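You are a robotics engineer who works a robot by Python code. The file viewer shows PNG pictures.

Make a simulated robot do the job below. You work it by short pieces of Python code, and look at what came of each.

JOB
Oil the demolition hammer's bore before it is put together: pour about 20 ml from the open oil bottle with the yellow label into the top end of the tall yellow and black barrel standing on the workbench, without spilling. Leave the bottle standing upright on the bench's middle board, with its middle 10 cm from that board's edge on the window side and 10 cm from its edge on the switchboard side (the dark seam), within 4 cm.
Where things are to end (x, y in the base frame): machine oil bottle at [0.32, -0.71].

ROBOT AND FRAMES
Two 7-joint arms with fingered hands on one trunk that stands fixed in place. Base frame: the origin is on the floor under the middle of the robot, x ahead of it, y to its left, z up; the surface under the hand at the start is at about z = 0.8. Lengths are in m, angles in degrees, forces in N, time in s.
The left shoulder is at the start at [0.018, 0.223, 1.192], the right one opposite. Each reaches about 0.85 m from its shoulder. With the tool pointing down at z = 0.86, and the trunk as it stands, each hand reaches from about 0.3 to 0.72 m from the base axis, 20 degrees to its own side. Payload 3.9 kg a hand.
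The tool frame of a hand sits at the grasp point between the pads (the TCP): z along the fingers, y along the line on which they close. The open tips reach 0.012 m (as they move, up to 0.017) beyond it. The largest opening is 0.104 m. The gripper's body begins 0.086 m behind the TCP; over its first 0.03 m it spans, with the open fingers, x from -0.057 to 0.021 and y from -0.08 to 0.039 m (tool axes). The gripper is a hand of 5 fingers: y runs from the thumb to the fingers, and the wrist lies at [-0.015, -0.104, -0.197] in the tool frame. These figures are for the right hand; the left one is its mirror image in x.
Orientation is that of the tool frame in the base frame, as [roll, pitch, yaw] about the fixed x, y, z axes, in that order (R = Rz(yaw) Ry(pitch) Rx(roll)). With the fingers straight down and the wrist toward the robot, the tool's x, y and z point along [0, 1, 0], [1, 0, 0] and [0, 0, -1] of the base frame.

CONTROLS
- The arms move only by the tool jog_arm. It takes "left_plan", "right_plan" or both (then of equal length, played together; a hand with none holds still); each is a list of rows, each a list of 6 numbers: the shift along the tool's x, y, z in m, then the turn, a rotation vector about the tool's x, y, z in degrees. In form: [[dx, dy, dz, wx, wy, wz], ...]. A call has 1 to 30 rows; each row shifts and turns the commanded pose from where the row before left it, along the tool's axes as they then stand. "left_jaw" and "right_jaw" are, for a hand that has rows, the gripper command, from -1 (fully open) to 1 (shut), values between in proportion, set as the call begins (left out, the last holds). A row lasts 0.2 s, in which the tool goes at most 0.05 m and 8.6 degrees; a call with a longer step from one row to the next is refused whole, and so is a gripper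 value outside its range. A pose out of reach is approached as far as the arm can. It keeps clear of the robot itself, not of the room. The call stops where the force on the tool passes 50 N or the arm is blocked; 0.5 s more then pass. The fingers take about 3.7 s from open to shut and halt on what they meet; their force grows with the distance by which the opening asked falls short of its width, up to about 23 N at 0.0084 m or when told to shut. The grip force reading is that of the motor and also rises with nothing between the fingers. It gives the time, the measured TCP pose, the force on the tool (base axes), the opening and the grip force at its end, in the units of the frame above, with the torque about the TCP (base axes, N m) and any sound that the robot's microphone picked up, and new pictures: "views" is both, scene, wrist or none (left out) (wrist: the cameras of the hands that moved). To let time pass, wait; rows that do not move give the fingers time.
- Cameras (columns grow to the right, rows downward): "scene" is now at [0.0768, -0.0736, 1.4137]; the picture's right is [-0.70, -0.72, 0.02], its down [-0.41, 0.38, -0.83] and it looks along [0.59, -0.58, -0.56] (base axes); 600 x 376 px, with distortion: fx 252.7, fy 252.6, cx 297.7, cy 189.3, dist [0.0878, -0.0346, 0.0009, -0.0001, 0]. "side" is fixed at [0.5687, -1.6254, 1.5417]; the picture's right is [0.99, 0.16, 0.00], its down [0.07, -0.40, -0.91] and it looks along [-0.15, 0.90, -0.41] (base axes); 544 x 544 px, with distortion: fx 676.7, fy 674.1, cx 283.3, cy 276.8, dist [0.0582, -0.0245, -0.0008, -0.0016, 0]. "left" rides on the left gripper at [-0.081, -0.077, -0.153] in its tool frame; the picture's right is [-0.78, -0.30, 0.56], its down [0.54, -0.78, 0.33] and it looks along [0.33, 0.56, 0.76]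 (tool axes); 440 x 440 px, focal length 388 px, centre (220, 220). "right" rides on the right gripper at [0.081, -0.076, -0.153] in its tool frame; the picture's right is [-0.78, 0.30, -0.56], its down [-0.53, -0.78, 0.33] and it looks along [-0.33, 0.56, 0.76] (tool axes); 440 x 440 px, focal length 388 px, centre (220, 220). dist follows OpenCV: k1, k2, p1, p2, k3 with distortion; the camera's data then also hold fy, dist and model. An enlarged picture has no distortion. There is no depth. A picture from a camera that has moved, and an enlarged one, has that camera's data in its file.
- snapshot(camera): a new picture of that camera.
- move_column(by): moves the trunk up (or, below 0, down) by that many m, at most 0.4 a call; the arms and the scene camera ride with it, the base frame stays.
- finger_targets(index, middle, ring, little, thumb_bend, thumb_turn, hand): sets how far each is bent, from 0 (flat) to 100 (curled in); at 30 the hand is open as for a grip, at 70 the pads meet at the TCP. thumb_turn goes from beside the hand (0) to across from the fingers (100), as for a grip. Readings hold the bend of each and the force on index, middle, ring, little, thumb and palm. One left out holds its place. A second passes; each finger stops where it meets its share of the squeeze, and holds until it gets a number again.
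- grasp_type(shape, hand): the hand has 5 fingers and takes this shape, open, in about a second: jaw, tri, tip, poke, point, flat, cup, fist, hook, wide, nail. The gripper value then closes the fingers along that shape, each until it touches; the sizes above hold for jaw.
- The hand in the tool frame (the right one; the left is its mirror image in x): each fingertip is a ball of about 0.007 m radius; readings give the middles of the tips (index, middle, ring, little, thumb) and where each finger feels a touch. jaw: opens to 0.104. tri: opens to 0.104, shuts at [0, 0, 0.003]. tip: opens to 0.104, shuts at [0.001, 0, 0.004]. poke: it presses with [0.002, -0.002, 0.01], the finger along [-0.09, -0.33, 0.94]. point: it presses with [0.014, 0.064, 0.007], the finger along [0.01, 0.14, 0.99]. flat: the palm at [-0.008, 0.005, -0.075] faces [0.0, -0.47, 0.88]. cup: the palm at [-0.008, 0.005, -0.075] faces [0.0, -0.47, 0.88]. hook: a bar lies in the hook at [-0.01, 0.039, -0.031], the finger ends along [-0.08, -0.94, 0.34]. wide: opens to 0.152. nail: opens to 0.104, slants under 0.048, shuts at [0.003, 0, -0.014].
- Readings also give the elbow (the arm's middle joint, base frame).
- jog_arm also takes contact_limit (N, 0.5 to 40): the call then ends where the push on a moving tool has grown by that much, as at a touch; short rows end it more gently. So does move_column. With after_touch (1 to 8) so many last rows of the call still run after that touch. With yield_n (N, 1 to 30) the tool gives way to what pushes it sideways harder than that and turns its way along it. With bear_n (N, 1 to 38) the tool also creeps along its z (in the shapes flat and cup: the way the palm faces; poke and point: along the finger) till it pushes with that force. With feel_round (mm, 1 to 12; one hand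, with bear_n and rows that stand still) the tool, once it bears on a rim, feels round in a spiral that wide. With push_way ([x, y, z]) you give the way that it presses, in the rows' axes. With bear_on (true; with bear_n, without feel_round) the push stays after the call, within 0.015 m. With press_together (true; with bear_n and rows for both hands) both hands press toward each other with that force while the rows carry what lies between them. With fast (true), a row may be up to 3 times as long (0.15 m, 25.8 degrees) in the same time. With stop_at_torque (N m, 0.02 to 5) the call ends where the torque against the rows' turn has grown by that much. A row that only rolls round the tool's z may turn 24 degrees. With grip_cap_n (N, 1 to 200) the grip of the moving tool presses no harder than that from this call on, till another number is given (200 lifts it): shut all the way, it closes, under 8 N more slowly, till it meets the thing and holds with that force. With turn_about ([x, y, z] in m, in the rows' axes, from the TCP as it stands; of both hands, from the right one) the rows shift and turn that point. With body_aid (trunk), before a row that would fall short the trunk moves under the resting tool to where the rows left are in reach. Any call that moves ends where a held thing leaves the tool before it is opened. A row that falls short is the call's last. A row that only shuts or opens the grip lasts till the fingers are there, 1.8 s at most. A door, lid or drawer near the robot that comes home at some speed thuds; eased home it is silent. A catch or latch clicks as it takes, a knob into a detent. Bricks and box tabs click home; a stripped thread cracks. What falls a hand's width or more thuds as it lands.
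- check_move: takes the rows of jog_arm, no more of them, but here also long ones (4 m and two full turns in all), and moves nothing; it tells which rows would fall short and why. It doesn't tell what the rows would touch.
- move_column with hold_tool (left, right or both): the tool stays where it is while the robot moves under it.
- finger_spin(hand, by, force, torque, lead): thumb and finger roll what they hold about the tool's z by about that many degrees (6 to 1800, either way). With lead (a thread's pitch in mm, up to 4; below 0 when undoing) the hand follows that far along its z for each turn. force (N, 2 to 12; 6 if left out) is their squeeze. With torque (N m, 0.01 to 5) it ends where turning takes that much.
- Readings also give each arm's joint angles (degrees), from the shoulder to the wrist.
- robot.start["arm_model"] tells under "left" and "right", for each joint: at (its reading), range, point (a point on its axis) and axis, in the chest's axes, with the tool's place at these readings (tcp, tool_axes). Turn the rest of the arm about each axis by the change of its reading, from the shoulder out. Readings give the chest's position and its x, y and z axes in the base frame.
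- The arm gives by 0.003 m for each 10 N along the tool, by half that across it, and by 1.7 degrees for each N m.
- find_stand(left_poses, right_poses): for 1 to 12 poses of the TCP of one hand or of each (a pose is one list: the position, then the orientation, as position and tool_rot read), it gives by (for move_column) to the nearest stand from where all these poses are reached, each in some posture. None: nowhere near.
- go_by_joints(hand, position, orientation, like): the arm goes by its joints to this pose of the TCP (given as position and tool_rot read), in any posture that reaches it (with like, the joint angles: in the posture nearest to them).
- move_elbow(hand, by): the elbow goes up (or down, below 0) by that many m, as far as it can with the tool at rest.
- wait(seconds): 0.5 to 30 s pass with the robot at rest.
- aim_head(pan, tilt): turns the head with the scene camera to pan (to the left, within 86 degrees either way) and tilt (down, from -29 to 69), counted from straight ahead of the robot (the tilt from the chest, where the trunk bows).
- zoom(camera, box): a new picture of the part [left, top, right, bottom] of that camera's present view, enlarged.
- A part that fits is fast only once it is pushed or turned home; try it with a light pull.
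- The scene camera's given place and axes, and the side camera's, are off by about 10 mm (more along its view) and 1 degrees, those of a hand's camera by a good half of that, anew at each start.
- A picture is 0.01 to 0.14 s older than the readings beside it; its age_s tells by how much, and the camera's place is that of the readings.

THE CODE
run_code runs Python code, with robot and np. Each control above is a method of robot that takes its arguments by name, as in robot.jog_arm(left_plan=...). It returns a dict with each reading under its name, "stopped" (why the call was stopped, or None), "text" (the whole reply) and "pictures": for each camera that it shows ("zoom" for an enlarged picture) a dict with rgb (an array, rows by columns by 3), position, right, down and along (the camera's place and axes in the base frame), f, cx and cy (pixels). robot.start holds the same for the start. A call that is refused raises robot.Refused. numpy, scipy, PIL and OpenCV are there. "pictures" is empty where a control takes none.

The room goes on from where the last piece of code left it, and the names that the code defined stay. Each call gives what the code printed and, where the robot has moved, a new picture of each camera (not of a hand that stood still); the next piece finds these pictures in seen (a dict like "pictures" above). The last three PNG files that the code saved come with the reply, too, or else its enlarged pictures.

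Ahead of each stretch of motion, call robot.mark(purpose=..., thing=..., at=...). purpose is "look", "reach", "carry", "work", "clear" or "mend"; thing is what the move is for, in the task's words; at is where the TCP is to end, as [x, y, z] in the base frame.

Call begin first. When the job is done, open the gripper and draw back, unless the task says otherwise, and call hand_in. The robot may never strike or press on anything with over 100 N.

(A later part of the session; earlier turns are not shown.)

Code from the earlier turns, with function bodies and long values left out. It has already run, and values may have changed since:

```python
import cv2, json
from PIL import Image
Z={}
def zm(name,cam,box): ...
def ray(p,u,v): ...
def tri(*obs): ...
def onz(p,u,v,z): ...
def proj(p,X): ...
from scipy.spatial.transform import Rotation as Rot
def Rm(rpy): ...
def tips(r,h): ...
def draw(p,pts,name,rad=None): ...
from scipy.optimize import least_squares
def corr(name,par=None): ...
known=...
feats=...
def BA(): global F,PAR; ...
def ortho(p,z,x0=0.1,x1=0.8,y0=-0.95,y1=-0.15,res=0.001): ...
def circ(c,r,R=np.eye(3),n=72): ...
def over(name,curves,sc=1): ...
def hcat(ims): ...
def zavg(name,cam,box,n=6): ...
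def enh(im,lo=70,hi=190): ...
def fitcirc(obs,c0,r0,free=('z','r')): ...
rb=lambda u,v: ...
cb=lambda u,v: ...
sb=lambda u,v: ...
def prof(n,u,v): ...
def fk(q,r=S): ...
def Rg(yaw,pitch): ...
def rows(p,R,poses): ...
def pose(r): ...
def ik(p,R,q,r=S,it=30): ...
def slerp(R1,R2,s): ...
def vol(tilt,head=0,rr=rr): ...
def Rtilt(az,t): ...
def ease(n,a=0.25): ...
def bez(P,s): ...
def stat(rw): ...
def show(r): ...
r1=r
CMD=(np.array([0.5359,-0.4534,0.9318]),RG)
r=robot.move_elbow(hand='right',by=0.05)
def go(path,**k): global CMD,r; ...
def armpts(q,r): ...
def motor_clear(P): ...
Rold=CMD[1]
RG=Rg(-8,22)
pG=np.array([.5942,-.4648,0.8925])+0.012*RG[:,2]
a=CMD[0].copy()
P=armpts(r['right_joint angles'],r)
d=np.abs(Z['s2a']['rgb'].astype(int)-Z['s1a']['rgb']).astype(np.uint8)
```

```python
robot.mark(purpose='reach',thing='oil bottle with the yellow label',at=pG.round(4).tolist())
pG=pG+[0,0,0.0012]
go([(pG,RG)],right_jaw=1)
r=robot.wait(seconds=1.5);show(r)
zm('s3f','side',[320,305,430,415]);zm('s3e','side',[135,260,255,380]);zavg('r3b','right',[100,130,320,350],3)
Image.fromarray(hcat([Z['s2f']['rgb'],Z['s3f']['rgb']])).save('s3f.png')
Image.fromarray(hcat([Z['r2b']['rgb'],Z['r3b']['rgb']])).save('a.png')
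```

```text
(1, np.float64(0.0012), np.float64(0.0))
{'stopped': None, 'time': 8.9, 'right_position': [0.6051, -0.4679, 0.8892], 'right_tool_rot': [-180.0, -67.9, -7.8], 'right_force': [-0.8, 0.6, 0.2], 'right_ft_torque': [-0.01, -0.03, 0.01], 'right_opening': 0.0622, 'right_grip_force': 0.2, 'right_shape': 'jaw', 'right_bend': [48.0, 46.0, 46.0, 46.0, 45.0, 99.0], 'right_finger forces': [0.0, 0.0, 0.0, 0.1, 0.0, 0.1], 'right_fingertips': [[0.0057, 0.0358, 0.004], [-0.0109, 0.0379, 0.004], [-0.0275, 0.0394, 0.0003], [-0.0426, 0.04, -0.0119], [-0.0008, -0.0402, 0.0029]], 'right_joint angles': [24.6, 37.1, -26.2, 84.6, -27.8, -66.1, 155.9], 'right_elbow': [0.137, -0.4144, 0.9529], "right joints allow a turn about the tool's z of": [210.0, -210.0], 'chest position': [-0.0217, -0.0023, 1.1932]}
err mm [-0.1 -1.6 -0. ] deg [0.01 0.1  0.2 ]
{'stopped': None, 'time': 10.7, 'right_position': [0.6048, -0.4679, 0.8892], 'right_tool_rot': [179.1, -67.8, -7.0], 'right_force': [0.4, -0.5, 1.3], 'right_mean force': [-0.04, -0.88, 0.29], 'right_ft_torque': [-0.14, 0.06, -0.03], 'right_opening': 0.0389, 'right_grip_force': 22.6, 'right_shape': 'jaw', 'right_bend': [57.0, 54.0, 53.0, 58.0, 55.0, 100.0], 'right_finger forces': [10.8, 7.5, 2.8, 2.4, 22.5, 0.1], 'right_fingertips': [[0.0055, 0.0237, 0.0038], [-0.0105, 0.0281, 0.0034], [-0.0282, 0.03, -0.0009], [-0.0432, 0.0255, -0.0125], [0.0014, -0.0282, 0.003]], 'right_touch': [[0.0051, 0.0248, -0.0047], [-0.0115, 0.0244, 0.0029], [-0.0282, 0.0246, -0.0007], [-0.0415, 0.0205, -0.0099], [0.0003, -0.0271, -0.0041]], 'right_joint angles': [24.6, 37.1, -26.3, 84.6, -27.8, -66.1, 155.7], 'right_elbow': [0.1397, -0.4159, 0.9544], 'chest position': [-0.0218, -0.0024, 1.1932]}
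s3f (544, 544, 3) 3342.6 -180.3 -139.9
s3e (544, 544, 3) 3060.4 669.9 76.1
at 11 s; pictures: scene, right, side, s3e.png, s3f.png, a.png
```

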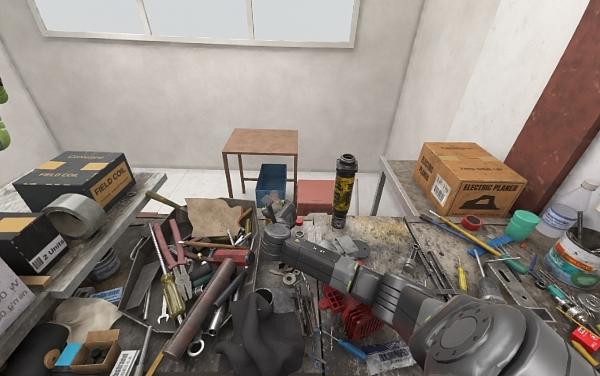

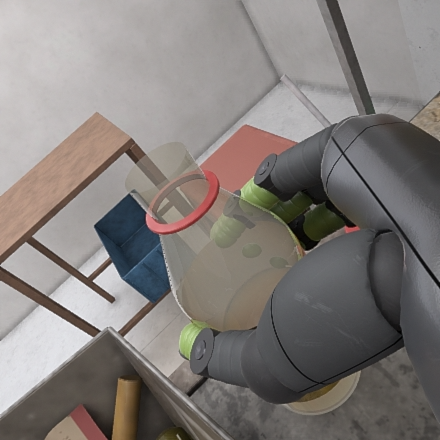

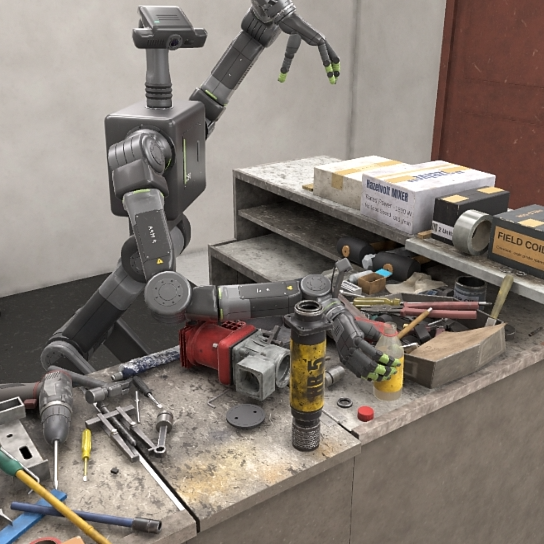

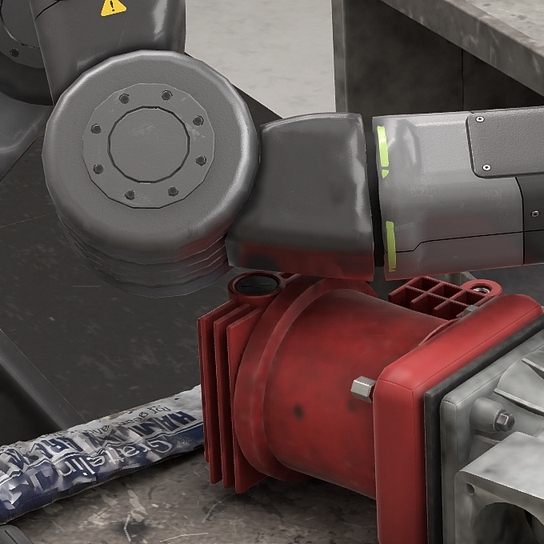

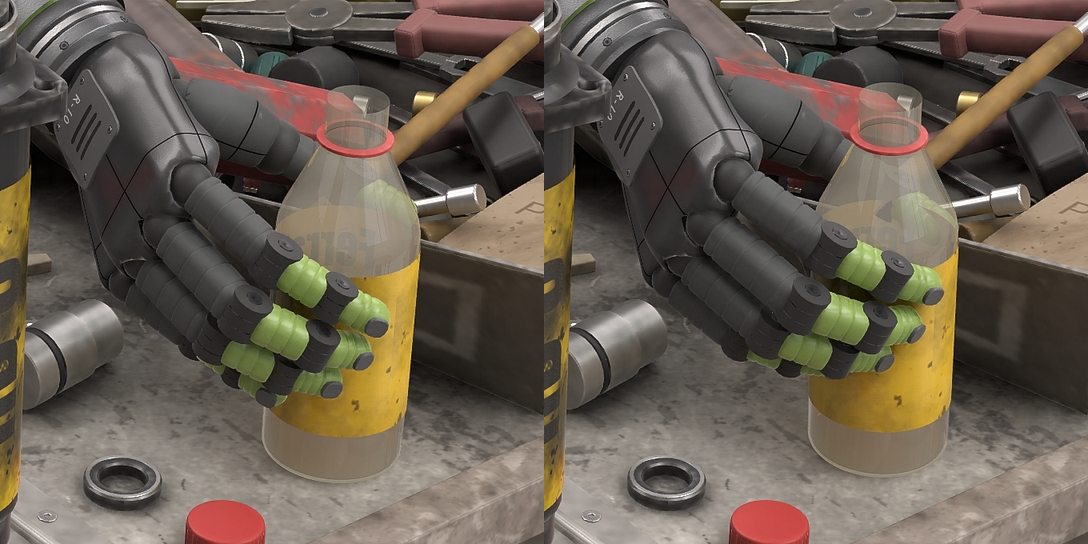

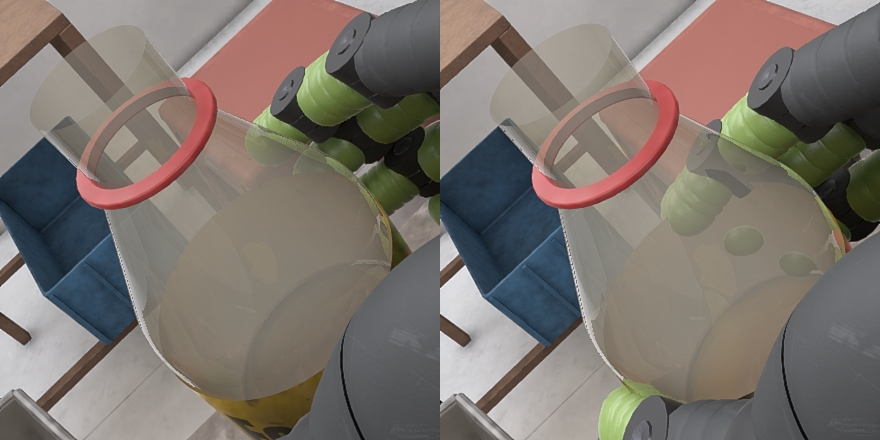

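```python
r3=r
from scipy.spatial import cKDTree
def ringpts(name,near=None):
    im=Z[name]['rgb'].astype(float);m=((im[...,0]-0.5*(im[...,1]+im[...,2]))>75)&(im[...,2]>0.88*im[...,1])
    return m
feats['ring']+= [('r1b',239,240,5),('r2b',146.5,143,5)]
feats['mouth']+=[('r1b',131,156,5),('r2b',88,82,5)]
known+=[('s1f',tips(r1,'right')[4],288,101,4),('s1f',tips(r1,'right')[0],238,223,4),('c1f',tips(r1,'right')[0],334,136,3),('c1f',tips(r1,'right')[1],339,170,3),('c1f',tips(r1,'right')[4],139,231,3)]
import io,contextlib
with contextlib.redirect_stdout(io.StringIO()) as f: BA()
print('\n'.join(l for l in f.getvalue().split('\n') if any(k in l for k in('ring [','mouth','btop','[[',' [-',' [ ')) and len(l)<900 and (l.startswith(' ring') or l.startswith(' mouth') or l.startswith(' btop') or l.startswith('[[') or l.startswith(' [') or l.startswith(' corner'))))
def frame(a):
    a=a/np.linalg.norm(a);u=np.cross([0.3,1,0.1],a);u/=np.linalg.norm(u);return np.c_[u,np.cross(a,u),a]
CIR={'mouth':(0,.012),'ring':(-.0166,.0147),'lt':(-.0617,.0282),'lb':(-.1351,.0282),'base':(-.155,.0278)}
def bcurves(M,a,n=40,keys=CIR): return [circ(M+CIR[k][0]*a,CIR[k][1],frame(a),n) for k in keys]
def fitb(cent,edge,M0,a0):
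    Fm=frame(a0)
    def un(x): a=Fm@[x[3],x[4],1];return M0+x[:3],a/np.linalg.norm(a)
    C={o[1]:corr(o[1]) for o in cent+edge}
    def res(x):
        M,a=un(x);o=[]
        for k,n,u,v,s in cent: o+=list((proj(C[n],M+CIR[k][0]*a)[0]-[u,v])/s)
        for k,n,u,v,s in edge:
            P=proj(C[n],bcurves(M,a,361,[k])[0]);i=min(359,np.linalg.norm(P-[u,v],axis=1).argmin());t=P[i+1]-P[i];t/=np.linalg.norm(t)
            d=np.array([u,v])-P[i];o.append((t[0]*d[1]-t[1]*d[0])/s)
        return np.array(o)
    s=least_squares(res,np.zeros(5),x_scale=[.001]*3+[.01]*2,diff_step=None);print('res',s.fun.round(1));return un(s.x)
M,a=fitb([('ring','s3f',345.5,136,1.5),('mouth','s3f',346,98,2),('ring','r3b',165.5,143,4),('mouth','r3b',109,82,4)],
 [('lb','s3f',334,432,1.5),('base','s3f',333,475,1.5),('base','s3f',264,437,1.5),('base','s3f',402,442,1.5),('lt','r3b',300,181,4),('lt','r3b',164,340,4)],F['mouth'],np.array([0,0,1.]))
p,R=pose(r3);Mt=R.T@(M-p);at=R.T@a;print(M,a,'in tool',Mt.round(4),at.round(4))
BORE=F['btop'].copy()
def Rup(yaw):
    R=Rg(yaw,22);a=R@at;ax=np.cross(a,[0,0,1.]);return Rot.from_rotvec(ax/np.linalg.norm(ax)*np.arcsin(np.linalg.norm(ax))).as_matrix()@R
def dirz(az): return np.array([np.cos(np.radians(az)),np.sin(np.radians(az)),0])
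def pourpose(t,back,up,az,yaw,side=0):
    T=Rtilt(az,t);R=T@Rup(yaw);lip=BORE-back*dirz(az)+side*dirz(az+90)+[0,0,up];M=lip-0.012*(T@dirz(az));return M-R@Mt,R
def handsph():
    o=[]
    def seg(a,b,r0,r1):
        for s in np.linspace(0,1,8):o.append([*(np.array(a)*(1-s)+s*np.array(b)),r0*(1-s)+s*r1])
    seg([0,-.028,.003],[0,-.039,-.02],.009,.011);seg([0,-.039,-.02],[0,-.035,-.1],.011,.02)
    for x in(.006,-.011,-.028,-.043): seg([x,.026,.003],[x,.045,-.04],.009,.011);seg([x,.045,-.04],[x,.025,-.085],.011,.014);seg([x,.02,-.085],[x*.7,-.045,-.14],.018,.022)
    seg([-.015,-.06,-.15],[-.015,-.104,-.197],.04,.052);seg([.02,-.08,-.17],[.085,-.08,-.16],.012,.024)
    seg(Mt-.012*at,Mt-.017*at,.015,.015);seg(Mt-.03*at,Mt-.056*at,.018,.028);seg(Mt-.056*at,Mt-.145*at,.028,.031)
    return np.array(o)
def bclear(p,R):
    H=handsph();P=p+H[:,:3]@R.T;rad=np.linalg.norm(P[:,:2]-BORE[:2],axis=1);d=[]
    for rr_,z0,z1 in[(.0235,.8,BORE[2]),(.046,BORE[2]-.04,BORE[2]-.024),(.031,.8,BORE[2]-.018)]:
        d.append(np.hypot(np.maximum(0,rad-rr_),np.maximum(0,np.maximum(P[:,2]-z1,z0-P[:,2])))-H[:,3])
    return round(float(np.min(d)),4)
Gt=Mt-0.064*at
def carry(az,yaw,n=26):
    pe,Re=pourpose(62,.018,.04,az,yaw);G0=CMD[0]+CMD[1]@Gt;Ge=pe+Re@Gt
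    ctrl=[G0,G0+[0,0,.14],[.48,-.45,1.10],[.27,-.50,1.10],[.33,-.68,1.10],Ge]
    ss=np.linspace(0,1,400);P=np.array([bez(ctrl,s) for s in ss]);L=np.r_[0,np.cumsum(np.linalg.norm(np.diff(P,axis=0),axis=1))];out=[]
    sm=lambda x:np.clip(x,0,1)**2*(3-2*np.clip(x,0,1))
    for i,s in enumerate(ease(n,0.35)):
        u=(i+1)/n;G=bez(ctrl,np.interp(s*L[-1],L,ss));R=Rtilt(az,62*sm((u-.45)/.55))@slerp(CMD[1],Rup(yaw),sm((u-.1)/.6));out.append((G-R@Gt,R))
    return out
for az,yaw in[(20,-28),(30,-20),(40,-10)]:
    path=carry(az,yaw);q=np.array(r['right_joint angles']);Q=[]
    for p,R in path+[pourpose(75,.01,.025,az,yaw),pourpose(86,.005,.01,az,yaw)]: q,e=ik(p,R,q,r);Q.append(q)
    print(az,yaw,stat(rows(*CMD,path)),'clear',min(bclear(*x) for x in path),bclear(*pourpose(75,.01,.025,az,yaw)),bclear(*pourpose(84,.005,.01,az,yaw)),'q',q.round(),np.min(Q,0).round(),np.max(Q,0).round(),fk(q,r)[2][[3,5]].round(3).tolist())
```

```text
ring [ 0.5942 -0.4651  0.9407] sb [ 0.  -0.1] cb [-0.3  0.1] rb [ 0.1 -0.3] r1b [4.5 2.2] r2b [-4.6 -5.4] 
 mouth [ 0.5944 -0.4651  0.9571] sb [0.2 0.5] cb [-0.6 -0.7] rb [-1.4 -0.6] r1b [4.8 2.4] r2b [-5.3 -8.6] 
 btop [ 0.4555 -0.6447  1.0722] st [ 0.7 -0.4] ct [0.5 0.4] 
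 corner [ 0.552  -0.6218  0.7989] sA [0.7 0.3] cA [ 0.7 -1.1] rA [-1.4  0.1] 
[[ 1.48 -1.12 -4.24  0.82  0.15 -0.32]
 [-7.65 -2.14 -7.61 -0.72 -0.01 -0.03]
 [-0.79  7.9   8.7  -0.25  0.09  0.16]
 [ 0.29 -1.57 -6.42 -0.02  0.6   0.15]]
res [-0.7 -0.5 -0.1 -0.3 -1.   0.4 -0.5 -1.6 -1.2 -0.3 -0.3 -0.2  1.9 -0.4]
[ 0.58958886 -0.46385349  0.9573904 ] [-0.03214533 -0.02917289  0.99905737] in tool [ 0.0572 -0.0015 -0.0402] [ 0.9143  0.0392 -0.4032]
20 -28 (26, np.float64(0.0264), np.float64(6.48)) clear 0.0222 0.0162 0.0046 q [ -37.  115.   10.  101.   27. -100.  111.] [ -37.   37.  -26.   85.  -28. -114.  106.] [ 26. 115.  26. 130.  27. -66. 156.] [[0.122, -0.518, 1.293], [0.374, -0.465, 1.133]]
30 -20 (26, np.float64(0.0269), np.float64(6.48)) clear 0.022 0.0162 0.0046 q [-38.  97.  23. 104.   4. -94.  95.] [ -38.   37.  -26.   85.  -28. -103.   95.] [ 26.  97.  39. 133.   4. -66. 156.] [[0.062, -0.547, 1.217], [0.343, -0.48, 1.126]]
40 -10 (26, np.float64(0.0274), np.float64(6.48)) clear 0.022 0.0162 0.0046 q [-48.  86.  40. 105.  -5. -80.  86.] [-48.  37. -26.  85. -28. -91.  86.] [ 26.  86.  50. 134.   5. -66. 156.] [[0.022, -0.551, 1.175], [0.317, -0.502, 1.126]]
at 11 s; pictures: none, as the robot has not moved
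```

```python
AZ,YAW=33,-17
path=carry(AZ,YAW,28);print(min(bclear(*x) for x in path));print(np.array([p for p,R in path]).round(3)[::2])
c=robot.check_move(right_plan=rows(*CMD,path));print(c['text'])
if 'every row is in reach' in c['text']:
    robot.mark(purpose='carry',thing='oil bottle to the top end of the barrel',at=path[-1][0].round(4).tolist())
    go(path)
    r=robot.wait(seconds=1.0);show(r);r4=r
    zavg('s4','side',[240,245,350,355],3);zavg('r4','right',[0,60,320,380],3);zavg('c4','scene',[305,125,401,185],3)
    p,R=pose(r);cs=bcurves(p+R@Mt,R@at,30)+[circ(BORE,.016,n=30)]
    Image.fromarray(over('s4',cs,1.5)).save('a.png');Image.fromarray(over('r4',cs,2)).save('b.png');Image.fromarray(over('c4',cs,1.5)).save('c.png')
```

```text
0.022
[[ 0.605 -0.466  0.891]
 [ 0.604 -0.466  0.907]
 [ 0.6   -0.466  0.936]
 [ 0.584 -0.467  0.973]
 [ 0.555 -0.469  1.009]
 [ 0.516 -0.477  1.039]
 [ 0.474 -0.491  1.06 ]
 [ 0.431 -0.512  1.075]
 [ 0.393 -0.542  1.084]
 [ 0.364 -0.583  1.089]
 [ 0.354 -0.63   1.09 ]
 [ 0.362 -0.669  1.089]
 [ 0.379 -0.693  1.087]
 [ 0.393 -0.7    1.086]]
every row is in reach
right fingertips at the last pose, as now bent (base frame): [[0.403, -0.72, 1.1], [0.387, -0.727, 1.1], [0.37, -0.731, 1.101], [0.352, -0.723, 1.103], [0.394, -0.682, 1.063]]
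(28, np.float64(0.0252), np.float64(6.03))
{'stopped': None, 'time': 16.6, 'right_position': [0.3929, -0.7013, 1.0853], 'right_tool_rot': [135.2, -10.1, 16.1], 'right_force': [0.7, 0.1, -0.5], 'right_ft_torque': [0.05, -0.08, 0.02], 'right_opening': 0.0357, 'right_grip_force': 22.6, 'right_shape': 'jaw', 'right_bend': [60.0, 56.0, 54.0, 58.0, 55.0, 100.0], 'right_finger forces': [10.0, 6.3, 3.1, 1.9, 21.7, 0.0], 'right_fingertips': [[0.0045, 0.0208, 0.0027], [-0.0115, 0.0249, 0.0032], [-0.0269, 0.0282, 0.0], [-0.0422, 0.0254, -0.0131], [0.0006, -0.0275, 0.002]], 'right_touch': [[0.004, 0.0162, 0.0005], [-0.0118, 0.0214, 0.0014], [-0.0264, 0.0246, -0.0011], [-0.0405, 0.0203, -0.0102], [-0.0011, -0.0258, -0.0049]], 'right_joint angles': [-31.6, 81.2, 31.7, 107.6, 0.4, -85.4, 99.0], 'right_elbow': [0.0097, -0.5472, 1.1486], "right joints allow a turn about the tool's z of": [80.0, -250.0], 'chest position': [-0.0219, -0.0042, 1.1926]}
err mm [-1.5 -1.2 -0.4] deg [ 0.01  0.03 -0.02]
{'stopped': None, 'time': 17.6, 'right_position': [0.3926, -0.7014, 1.0852], 'right_tool_rot': [135.2, -10.1, 16.1], 'right_force': [-0.3, -0.4, -1.4], 'right_mean force': [0.06, -0.03, -1.28], 'right_ft_torque': [0.01, -0.07, 0.01], 'right_opening': 0.0357, 'right_grip_force': 23.0, 'right_shape': 'jaw', 'right_bend': [60.0, 56.0, 54.0, 58.0, 55.0, 100.0], 'right_finger forces': [10.1, 6.3, 3.1, 2.1, 21.7, 0.0], 'right_fingertips': [[0.0045, 0.0208, 0.0027], [-0.0115, 0.0249, 0.0032], [-0.0269, 0.0282, 0.0], [-0.0422, 0.0254, -0.0131], [0.0006, -0.0275, 0.002]], 'right_touch': [[0.0039, 0.0177, 0.0015], [-0.0109, 0.0213, 0.0014], [-0.027, 0.0237, -0.0008], [-0.0405, 0.0209, -0.0096], [-0.0018, -0.0264, -0.0048]], 'right_joint angles': [-31.6, 81.1, 31.8, 107.6, 0.4, -85.4, 98.9], 'right_elbow':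 [0.0091, -0.5481, 1.1477], 'chest position': [-0.022, -0.0042, 1.1926]}
at 18 s; pictures: scene, right, side, a.png, b.png, c.png
```

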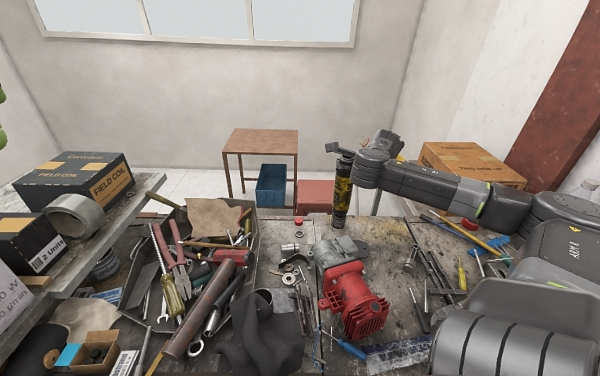

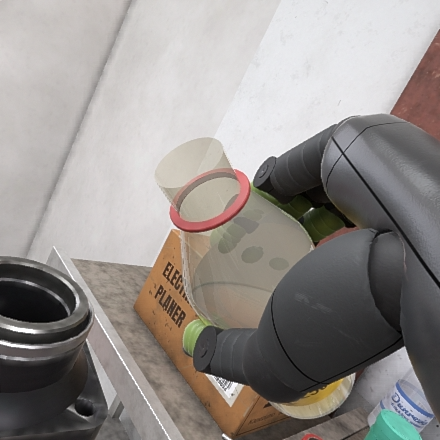

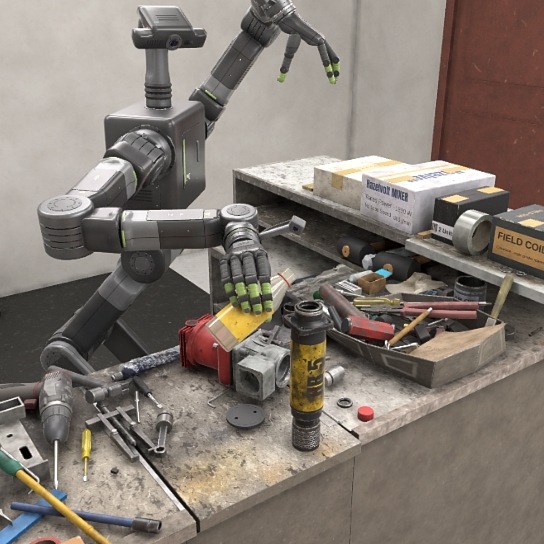

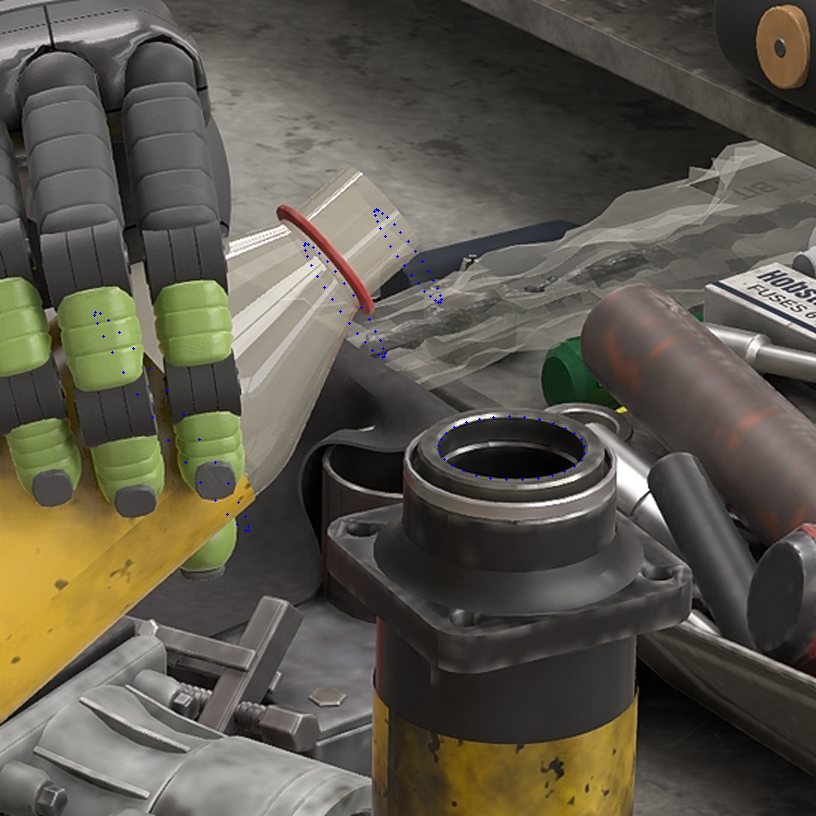

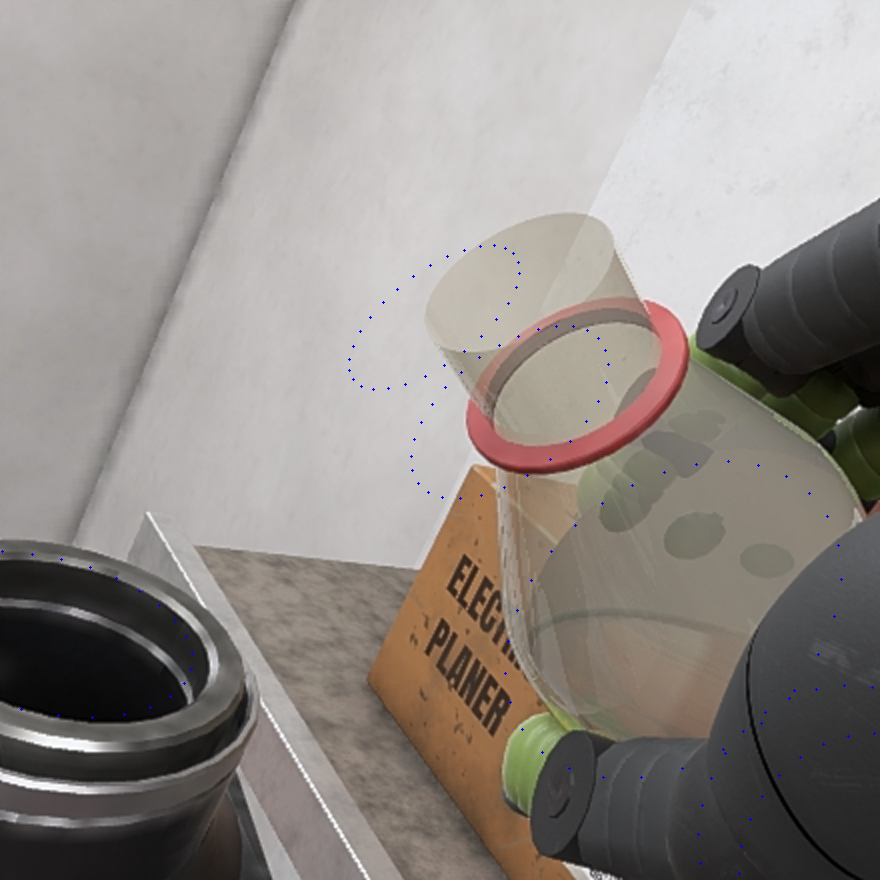

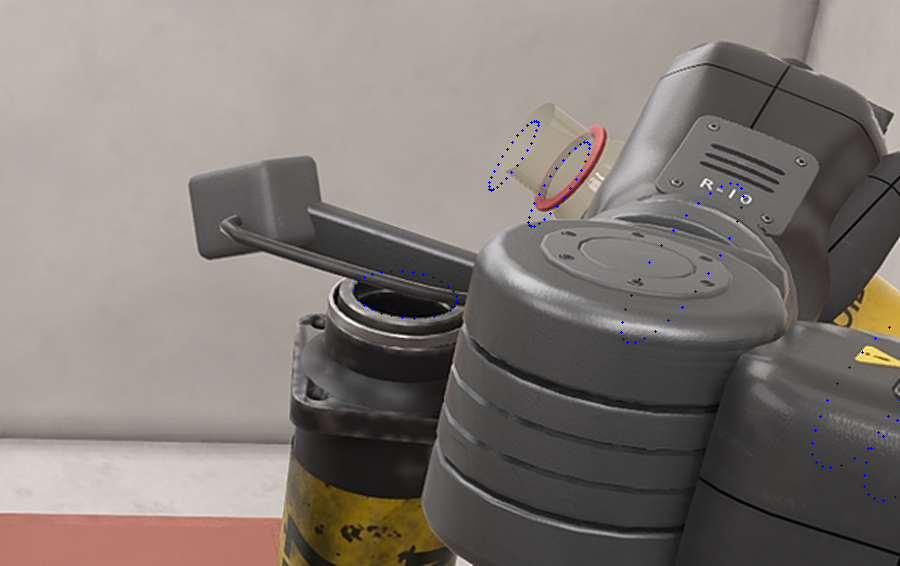

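```python
zavg('s4w','side',[200,255,310,365],3)
r=robot.wait(seconds=2.0);show(r)
zavg('r5','right',[0,60,320,380],3);zavg('s5w','side',[200,255,310,365],3)
def ringc(name):
    im=Z[name]['rgb'].astype(float);m=(((im[...,0]-im[...,1])>45)&(im[...,2]>0.93*im[...,1])).astype(np.uint8)
    n,lab,st,ce=cv2.connectedComponentsWithStats(m);i=1+st[1:,4].argmax();return ce[i].round(2),st[i]
print(ringc('r4'),ringc('r5'))
Image.fromarray(cv2.resize(Z['s5w']['rgb'],None,fx=2,fy=2,interpolation=cv2.INTER_CUBIC)).save('a.png')
Image.fromarray(enh(cv2.resize(Z['r5']['rgb'],None,fx=2,fy=2,interpolation=cv2.INTER_CUBIC),70,220)).save('b.png')
Image.fromarray(hcat([enh(np.abs(Z['r5']['rgb'].astype(int)-Z['r4']['rgb']),0,40),enh(np.abs(Z['s5w']['rgb'].astype(int)-Z['s4w']['rgb']),0,40)])).save('c.png')
```

```text
{'stopped': None, 'time': 19.6, 'right_position': [0.3926, -0.7014, 1.0852], 'right_tool_rot': [135.2, -10.1, 16.0], 'right_force': [0.1, -0.4, -1.3], 'right_mean force': [-0.22, 0.22, -1.49], 'right_ft_torque': [-0.02, -0.08, 0.03], 'right_opening': 0.0253, 'right_grip_force': 23.4, 'right_shape': 'jaw', 'right_bend': [71.0, 64.0, 57.0, 59.0, 58.0, 100.0], 'right_finger forces': [13.3, 3.1, 2.2, 2.3, 20.5, 0.6], 'right_fingertips': [[0.0067, 0.0079, -0.0001], [-0.0108, 0.0155, 0.0029], [-0.0282, 0.024, 0.0002], [-0.0436, 0.0236, -0.0115], [0.0021, -0.015, -0.0002]], 'right_touch': [[0.0085, 0.0237, -0.0524], [-0.0132, 0.013, 0.0001], [-0.0279, 0.02, -0.0019], [-0.0421, 0.0204, -0.0116], [-0.0012, -0.0221, -0.019]], 'right_joint angles': [-31.6, 81.1, 31.8, 107.6, 0.4, -85.4, 99.0], 'right_elbow': [0.0091, -0.5481, 1.1477], 'chest position': [-0.022, -0.0042, 1.1926]}
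(array([297.05, 205.34]), array([ 233,  150,  110,   86, 2101], dtype=int32)) (array([381.7 , 204.42]), array([ 345,  168,   95,   54, 1329], dtype=int32))
at 20 s; pictures: scene, right, side, a.png, b.png, c.png
```

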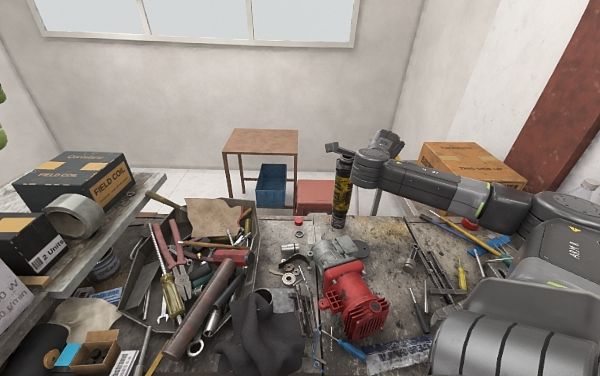

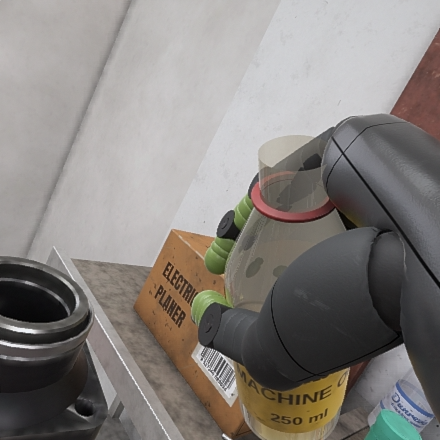

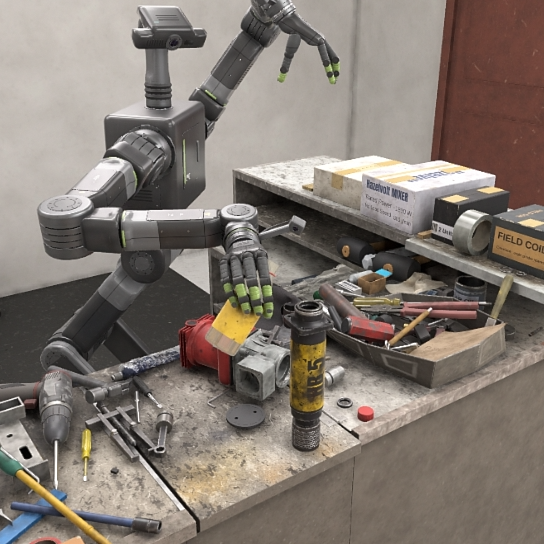

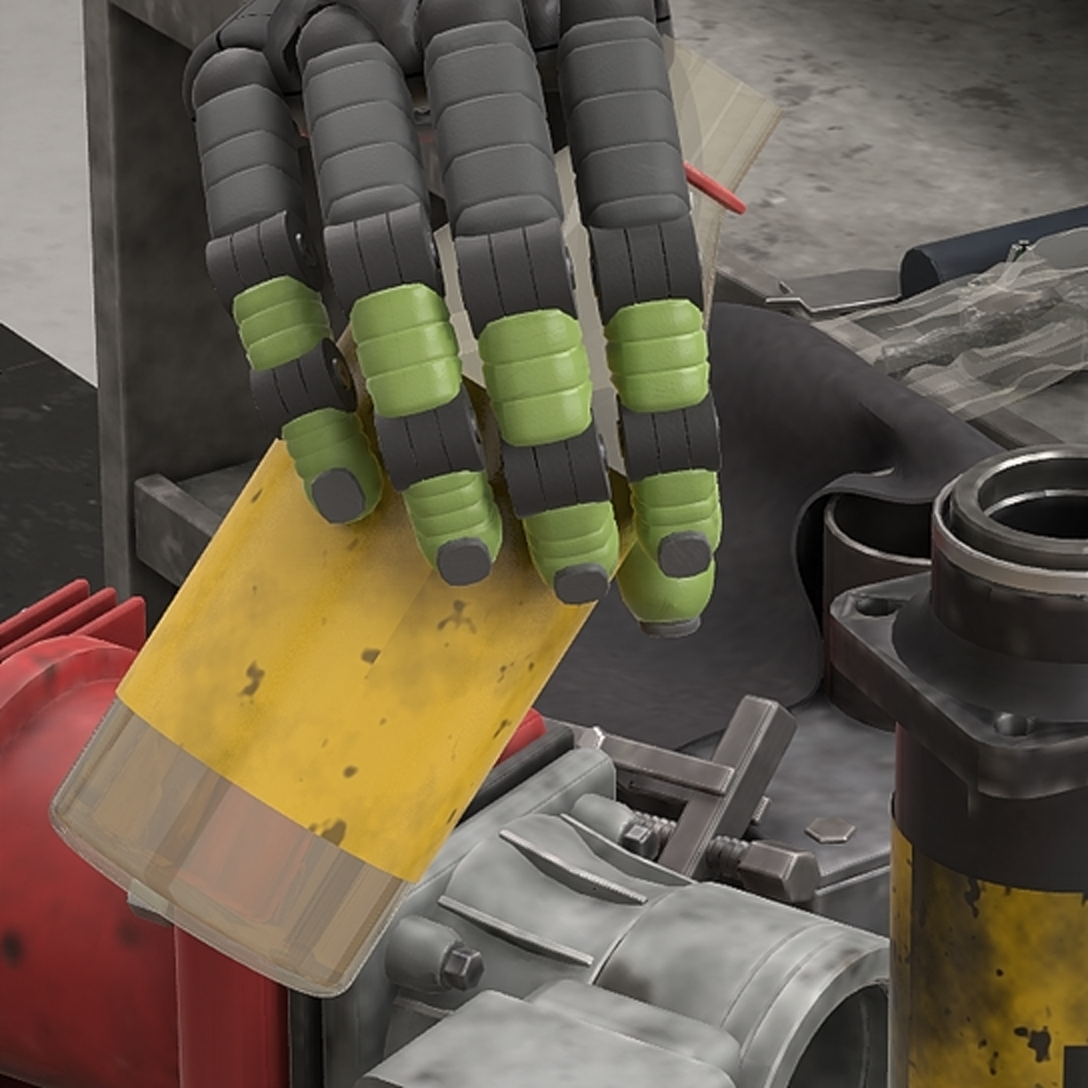

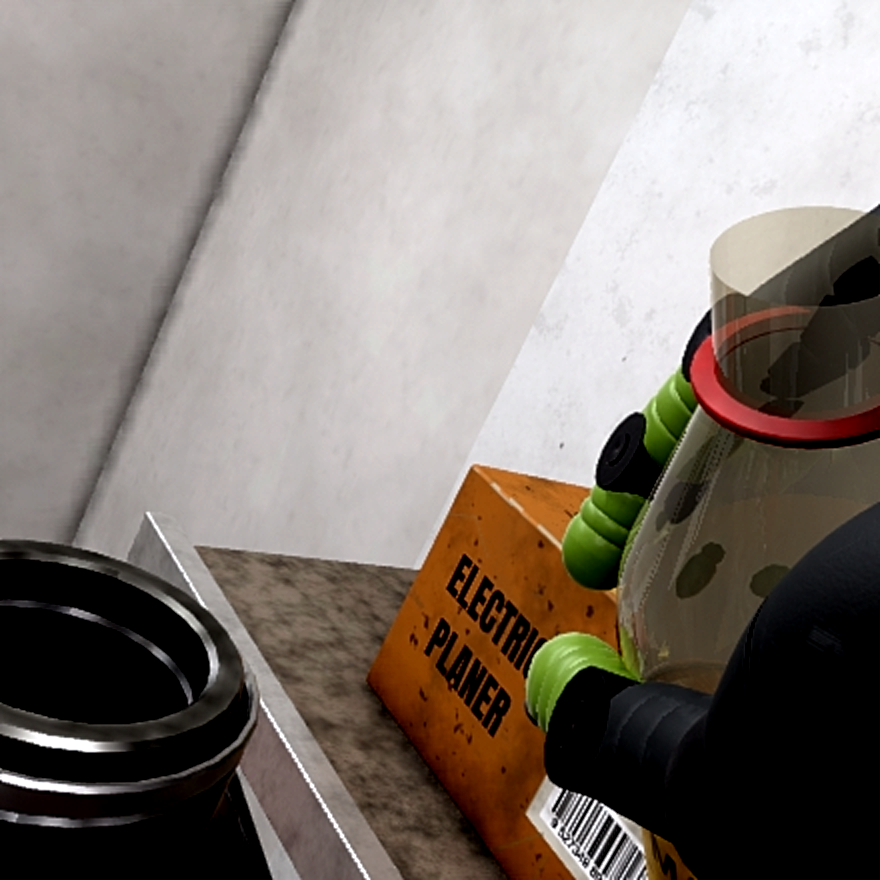

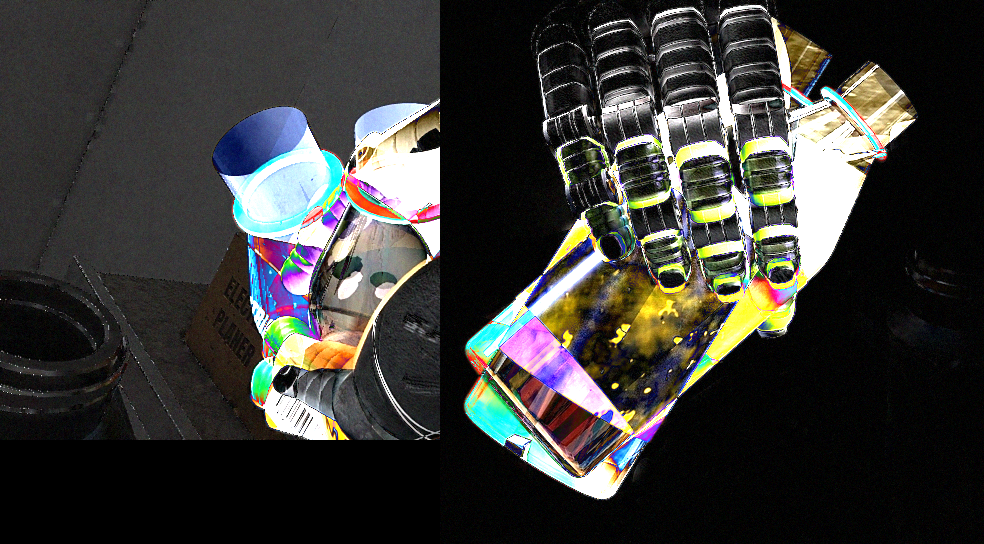

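```python
r5=r;Z['r5f']=seen['right']
h=lambda k,n,u,v,s=1.5:(k,n,u/2-.25,v/2-.25,s)
p,R=pose(r)
M,a=fitb([('ring','r5f',294,197,3),('mouth','r5f',293,153,3)],
 [h('lb','s5w',119,696),h('lb','s5w',260,800),h('lb','s5w',412,883),h('base','s5w',52,815,3),h('base','s5w',190,935,3),h('base','s5w',330,996,3),h('ring','s5w',745,209),h('mouth','s5w',782,110),
  h('ring','r5',692,365,3),h('ring','r5',760,430,3),h('mouth','r5',711,258,3),h('mouth','r5',820,207,3),h('mouth','r5',800,305,3),('lb','r5f',290,432,3)],p+R@[.035,.005,-.06],R@[.68,.2,-.7])
Mt=R.T@(M-p);at=R.T@a;print(M,a,np.degrees(np.arccos(a[2])),'tool',Mt.round(4),at.round(3))
zm('s6w','side',[200,255,310,365]);z=robot.snapshot(camera='right');Z['r6f']=z['pictures']['right'];print({k:v for k,v in z.items() if k!='pictures'})
cs=bcurves(M,a,40)
Image.fromarray(hcat([over('s6w',cs,1.3),over('r6f',cs,1.6)])).save('a.png')
```

```text
res [-0.3 -1.   0.4 -0.8  0.5 -1.4  0.2 -0.1  2.9  0.8 -1.2 -0.1 -0.7 -1.3
 -1.1 -1.  -0.1 -0.3]
[ 0.39835631 -0.65824975  1.149006  ] [0.46152073 0.45701148 0.7603546 ] 40.50453114118941 tool [ 0.0283  0.0138 -0.0705] [ 0.694  0.236 -0.68 ]
s6w (544, 544, 3) 3335.0 411.0 107.7
{'stopped': None, 'text': 'taken', 'taken': ''}
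at 20 s; pictures: s6w.png, a.png
```

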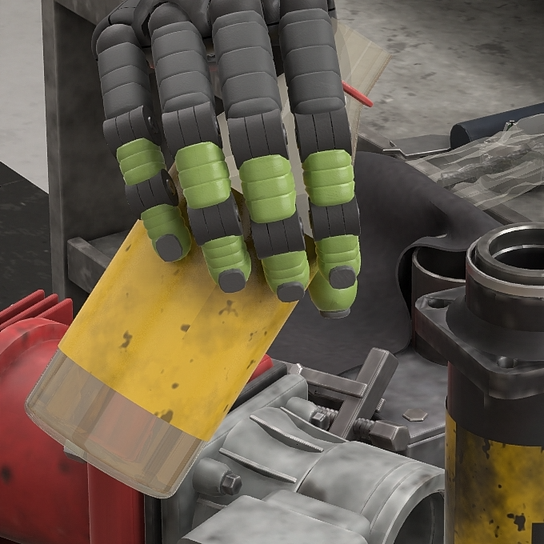

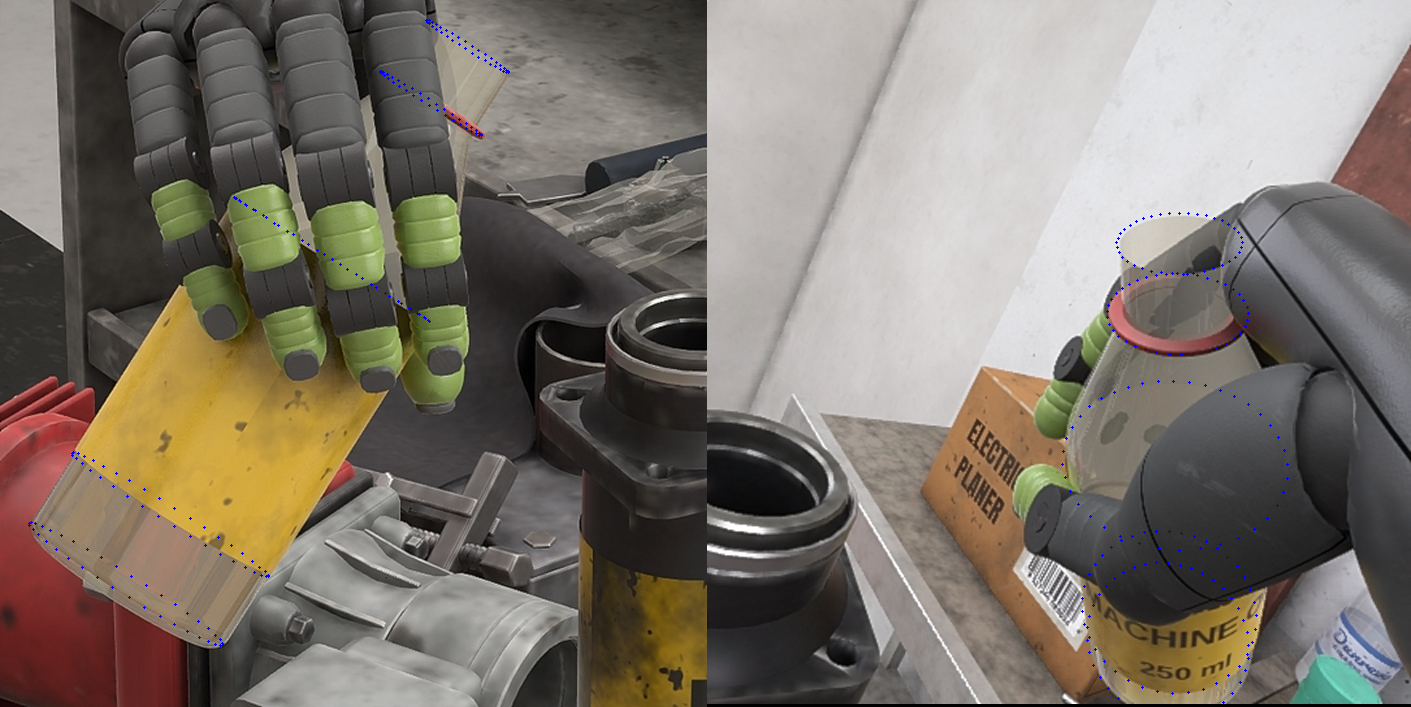

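```python
def nullscan(p,R,q0,r,steps=range(-40,41,10)):
    q0,e=ik(p,R,q0,r,100);out={0:q0}
    for sg in(1,-1):
        q=q0.copy();prev=None
        for k in range(1,41):
            t,Rr,pts,ax=fk(q,r);J=np.vstack([np.cross(ax,t-pts).T,0.3*ax.T]);n=np.linalg.svd(J)[2][-1]
            n=n*np.sign(n[2])*sg if prev is None else n*np.sign(n@prev);prev=n
            q,e=ik(p,R,q+2*n,r);out[sg*k]=q
    return [out[k] for k in steps]
PL=np.array([.32,-.71,.80])
for yaw in(-30,-20,-10):
    R=Rg(yaw,10);p=PL+[0,0,.074]+.027*R[:,2];print('yaw',yaw)
    for q in nullscan(p,R,[-28,37,29,93,-39,-36,165],r,range(-40,21,10)):
        P=armpts(q,r);print('  ',q.round(),fk(q,r)[2][[3,5]].round(3).tolist(),motor_clear(P).round(3),P[P[:,2].argmin()].round(3))
for yaw in(-30,-20,-10):
    R=Rup(yaw);p=PL+[0,0,.157]-R@Mt;print('set',yaw,p.round(3),R[:,2].round(2))
    for q in nullscan(p,R,[-35,47,27,97,-25,-45,140],r,range(-20,21,20)):
        P=armpts(q,r);print('  ',q.round(),fk(q,r)[2][[3,5]].round(3).tolist(),motor_clear(P).round(3))
Image.fromarray(ortho(corr('sS'),0.81,-0.15,0.5,-0.95,-0.25)).save('a.png')
```

```text
yaw -30
   [-16.  32.  26.  88. -47. -45. 172.] [[-0.048, -0.408, 0.928], [0.225, -0.534, 0.889]] -0.0 [ 0.232 -0.563  0.844]
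   [-16.  32.  26.  88. -47. -45. 172.] [[-0.048, -0.408, 0.928], [0.225, -0.534, 0.889]] -0.0 [ 0.232 -0.563  0.844]
   [-16.  32.  26.  88. -47. -45. 172.] [[-0.048, -0.408, 0.928], [0.225, -0.534, 0.889]] -0.0 [ 0.232 -0.563  0.844]
   [-16.  32.  26.  88. -47. -45. 172.] [[-0.048, -0.408, 0.928], [0.225, -0.534, 0.889]] -0.0 [ 0.232 -0.563  0.844]
   [-15.  31.  28.  88. -47. -43. 170.] [[-0.045, -0.4, 0.921], [0.225, -0.534, 0.889]] -0.001 [ 0.225 -0.563  0.844]
   [ -9.  22.  36.  88. -49. -35. 158.] [[-0.021, -0.358, 0.895], [0.225, -0.534, 0.889]] -0.006 [-0.003 -0.337  0.833]
   [ -3.  15.  45.  88. -47. -27. 145.] [[0.009, -0.322, 0.879], [0.225, -0.534, 0.889]] -0.028 [ 0.038 -0.297  0.823]
yaw -20
   [-21.  33.  30.  88. -46. -31. 172.] [[-0.067, -0.41, 0.935], [0.196, -0.554, 0.889]] 0.031 [ 0.207 -0.58   0.844]
   [-21.  33.  30.  88. -46. -31. 172.] [[-0.067, -0.41, 0.935], [0.196, -0.554, 0.889]] 0.031 [ 0.207 -0.58   0.844]
   [-21.  33.  30.  88. -46. -31. 172.] [[-0.067, -0.41, 0.935], [0.196, -0.554, 0.889]] 0.031 [ 0.207 -0.58   0.844]
   [-21.  33.  30.  88. -46. -31. 172.] [[-0.067, -0.41, 0.935], [0.196, -0.554, 0.889]] 0.031 [ 0.207 -0.58   0.844]
   [-21.  33.  30.  88. -46. -31. 172.] [[-0.067, -0.41, 0.935], [0.196, -0.554, 0.889]] 0.031 [ 0.207 -0.58   0.844]
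   [-15.  25.  37.  88. -42. -25. 158.] [[-0.049, -0.377, 0.909], [0.196, -0.554, 0.889]] 0.025 [ 0.187 -0.572  0.84 ]
   [-10.  20.  43.  88. -35. -20. 142.] [[-0.029, -0.351, 0.893], [0.196, -0.554, 0.889]] 0.012 [-0.008 -0.331  0.832]
yaw -10
   [-23.  33.  34.  86. -45. -16. 172.] [[-0.079, -0.413, 0.941], [0.171, -0.578, 0.889]] 0.065 [ 0.187 -0.602  0.844]
   [-23.  33.  34.  86. -45. -16. 172.] [[-0.079, -0.413, 0.941], [0.171, -0.578, 0.889]] 0.065 [ 0.187 -0.602  0.844]
   [-23.  33.  34.  86. -45. -16. 172.] [[-0.079, -0.413, 0.941], [0.171, -0.578, 0.889]] 0.065 [ 0.187 -0.602  0.844]
   [-23.  33.  34.  86. -45. -16. 172.] [[-0.079, -0.413, 0.941], [0.171, -0.578, 0.889]] 0.065 [ 0.187 -0.602  0.844]
   [-23.  33.  34.  86. -45. -16. 172.] [[-0.079, -0.413, 0.941], [0.171, -0.578, 0.889]] 0.065 [ 0.187 -0.602  0.844]
   [-20.  29.  38.  86. -35. -13. 156.] [[-0.069, -0.395, 0.925], [0.171, -0.578, 0.889]] 0.057 [ 0.165 -0.597  0.839]
   [-17.  27.  41.  86. -24. -11. 141.] [[-0.06, -0.383, 0.915], [0.171, -0.578, 0.889]] 0.054 [ 0.169 -0.584  0.836]
set -30 [ 0.346 -0.727  0.886] [ 0.56 -0.47 -0.68]
   [-28.  75.   4.  95.   3. -75. 159.] [[-0.004, -0.542, 1.112], [0.272, -0.54, 0.985]] 0.045
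   [-18.  53.  18.  95. -10. -73. 134.] [[-0.027, -0.491, 1.006], [0.272, -0.54, 0.985]] 0.052
   [ -5.  33.  32.  95. -23. -66. 109.] [[0.005, -0.411, 0.922], [0.272, -0.54, 0.985]] 0.032
set -20 [ 0.348 -0.722  0.886] [ 0.63 -0.37 -0.68]
   [-47.  76.  20.  97.  -0. -64. 160.] [[-0.023, -0.544, 1.13], [0.243, -0.551, 0.985]] 0.059
   [-28.  55.  23.  97.  -7. -62. 133.] [[-0.053, -0.499, 1.026], [0.243, -0.551, 0.985]] 0.062
   [-12.  35.  34.  97. -13. -58. 105.] [[-0.027, -0.424, 0.935], [0.243, -0.551, 0.985]] 0.059
set -10 [ 0.35  -0.717  0.886] [ 0.69 -0.25 -0.68]
   [-60.  74.  31.  97.  -5. -51. 159.] [[-0.043, -0.543, 1.139], [0.216, -0.567, 0.985]] 0.078
   [-37.  57.  28.  97.  -5. -50. 133.] [[-0.073, -0.505, 1.049], [0.216, -0.567, 0.985]] 0.077
   [-20.  39.  36.  97.  -3. -48. 102.] [[-0.058, -0.441, 0.957], [0.216, -0.567, 0.985]] 0.088
at 20 s; pictures: a.png
```

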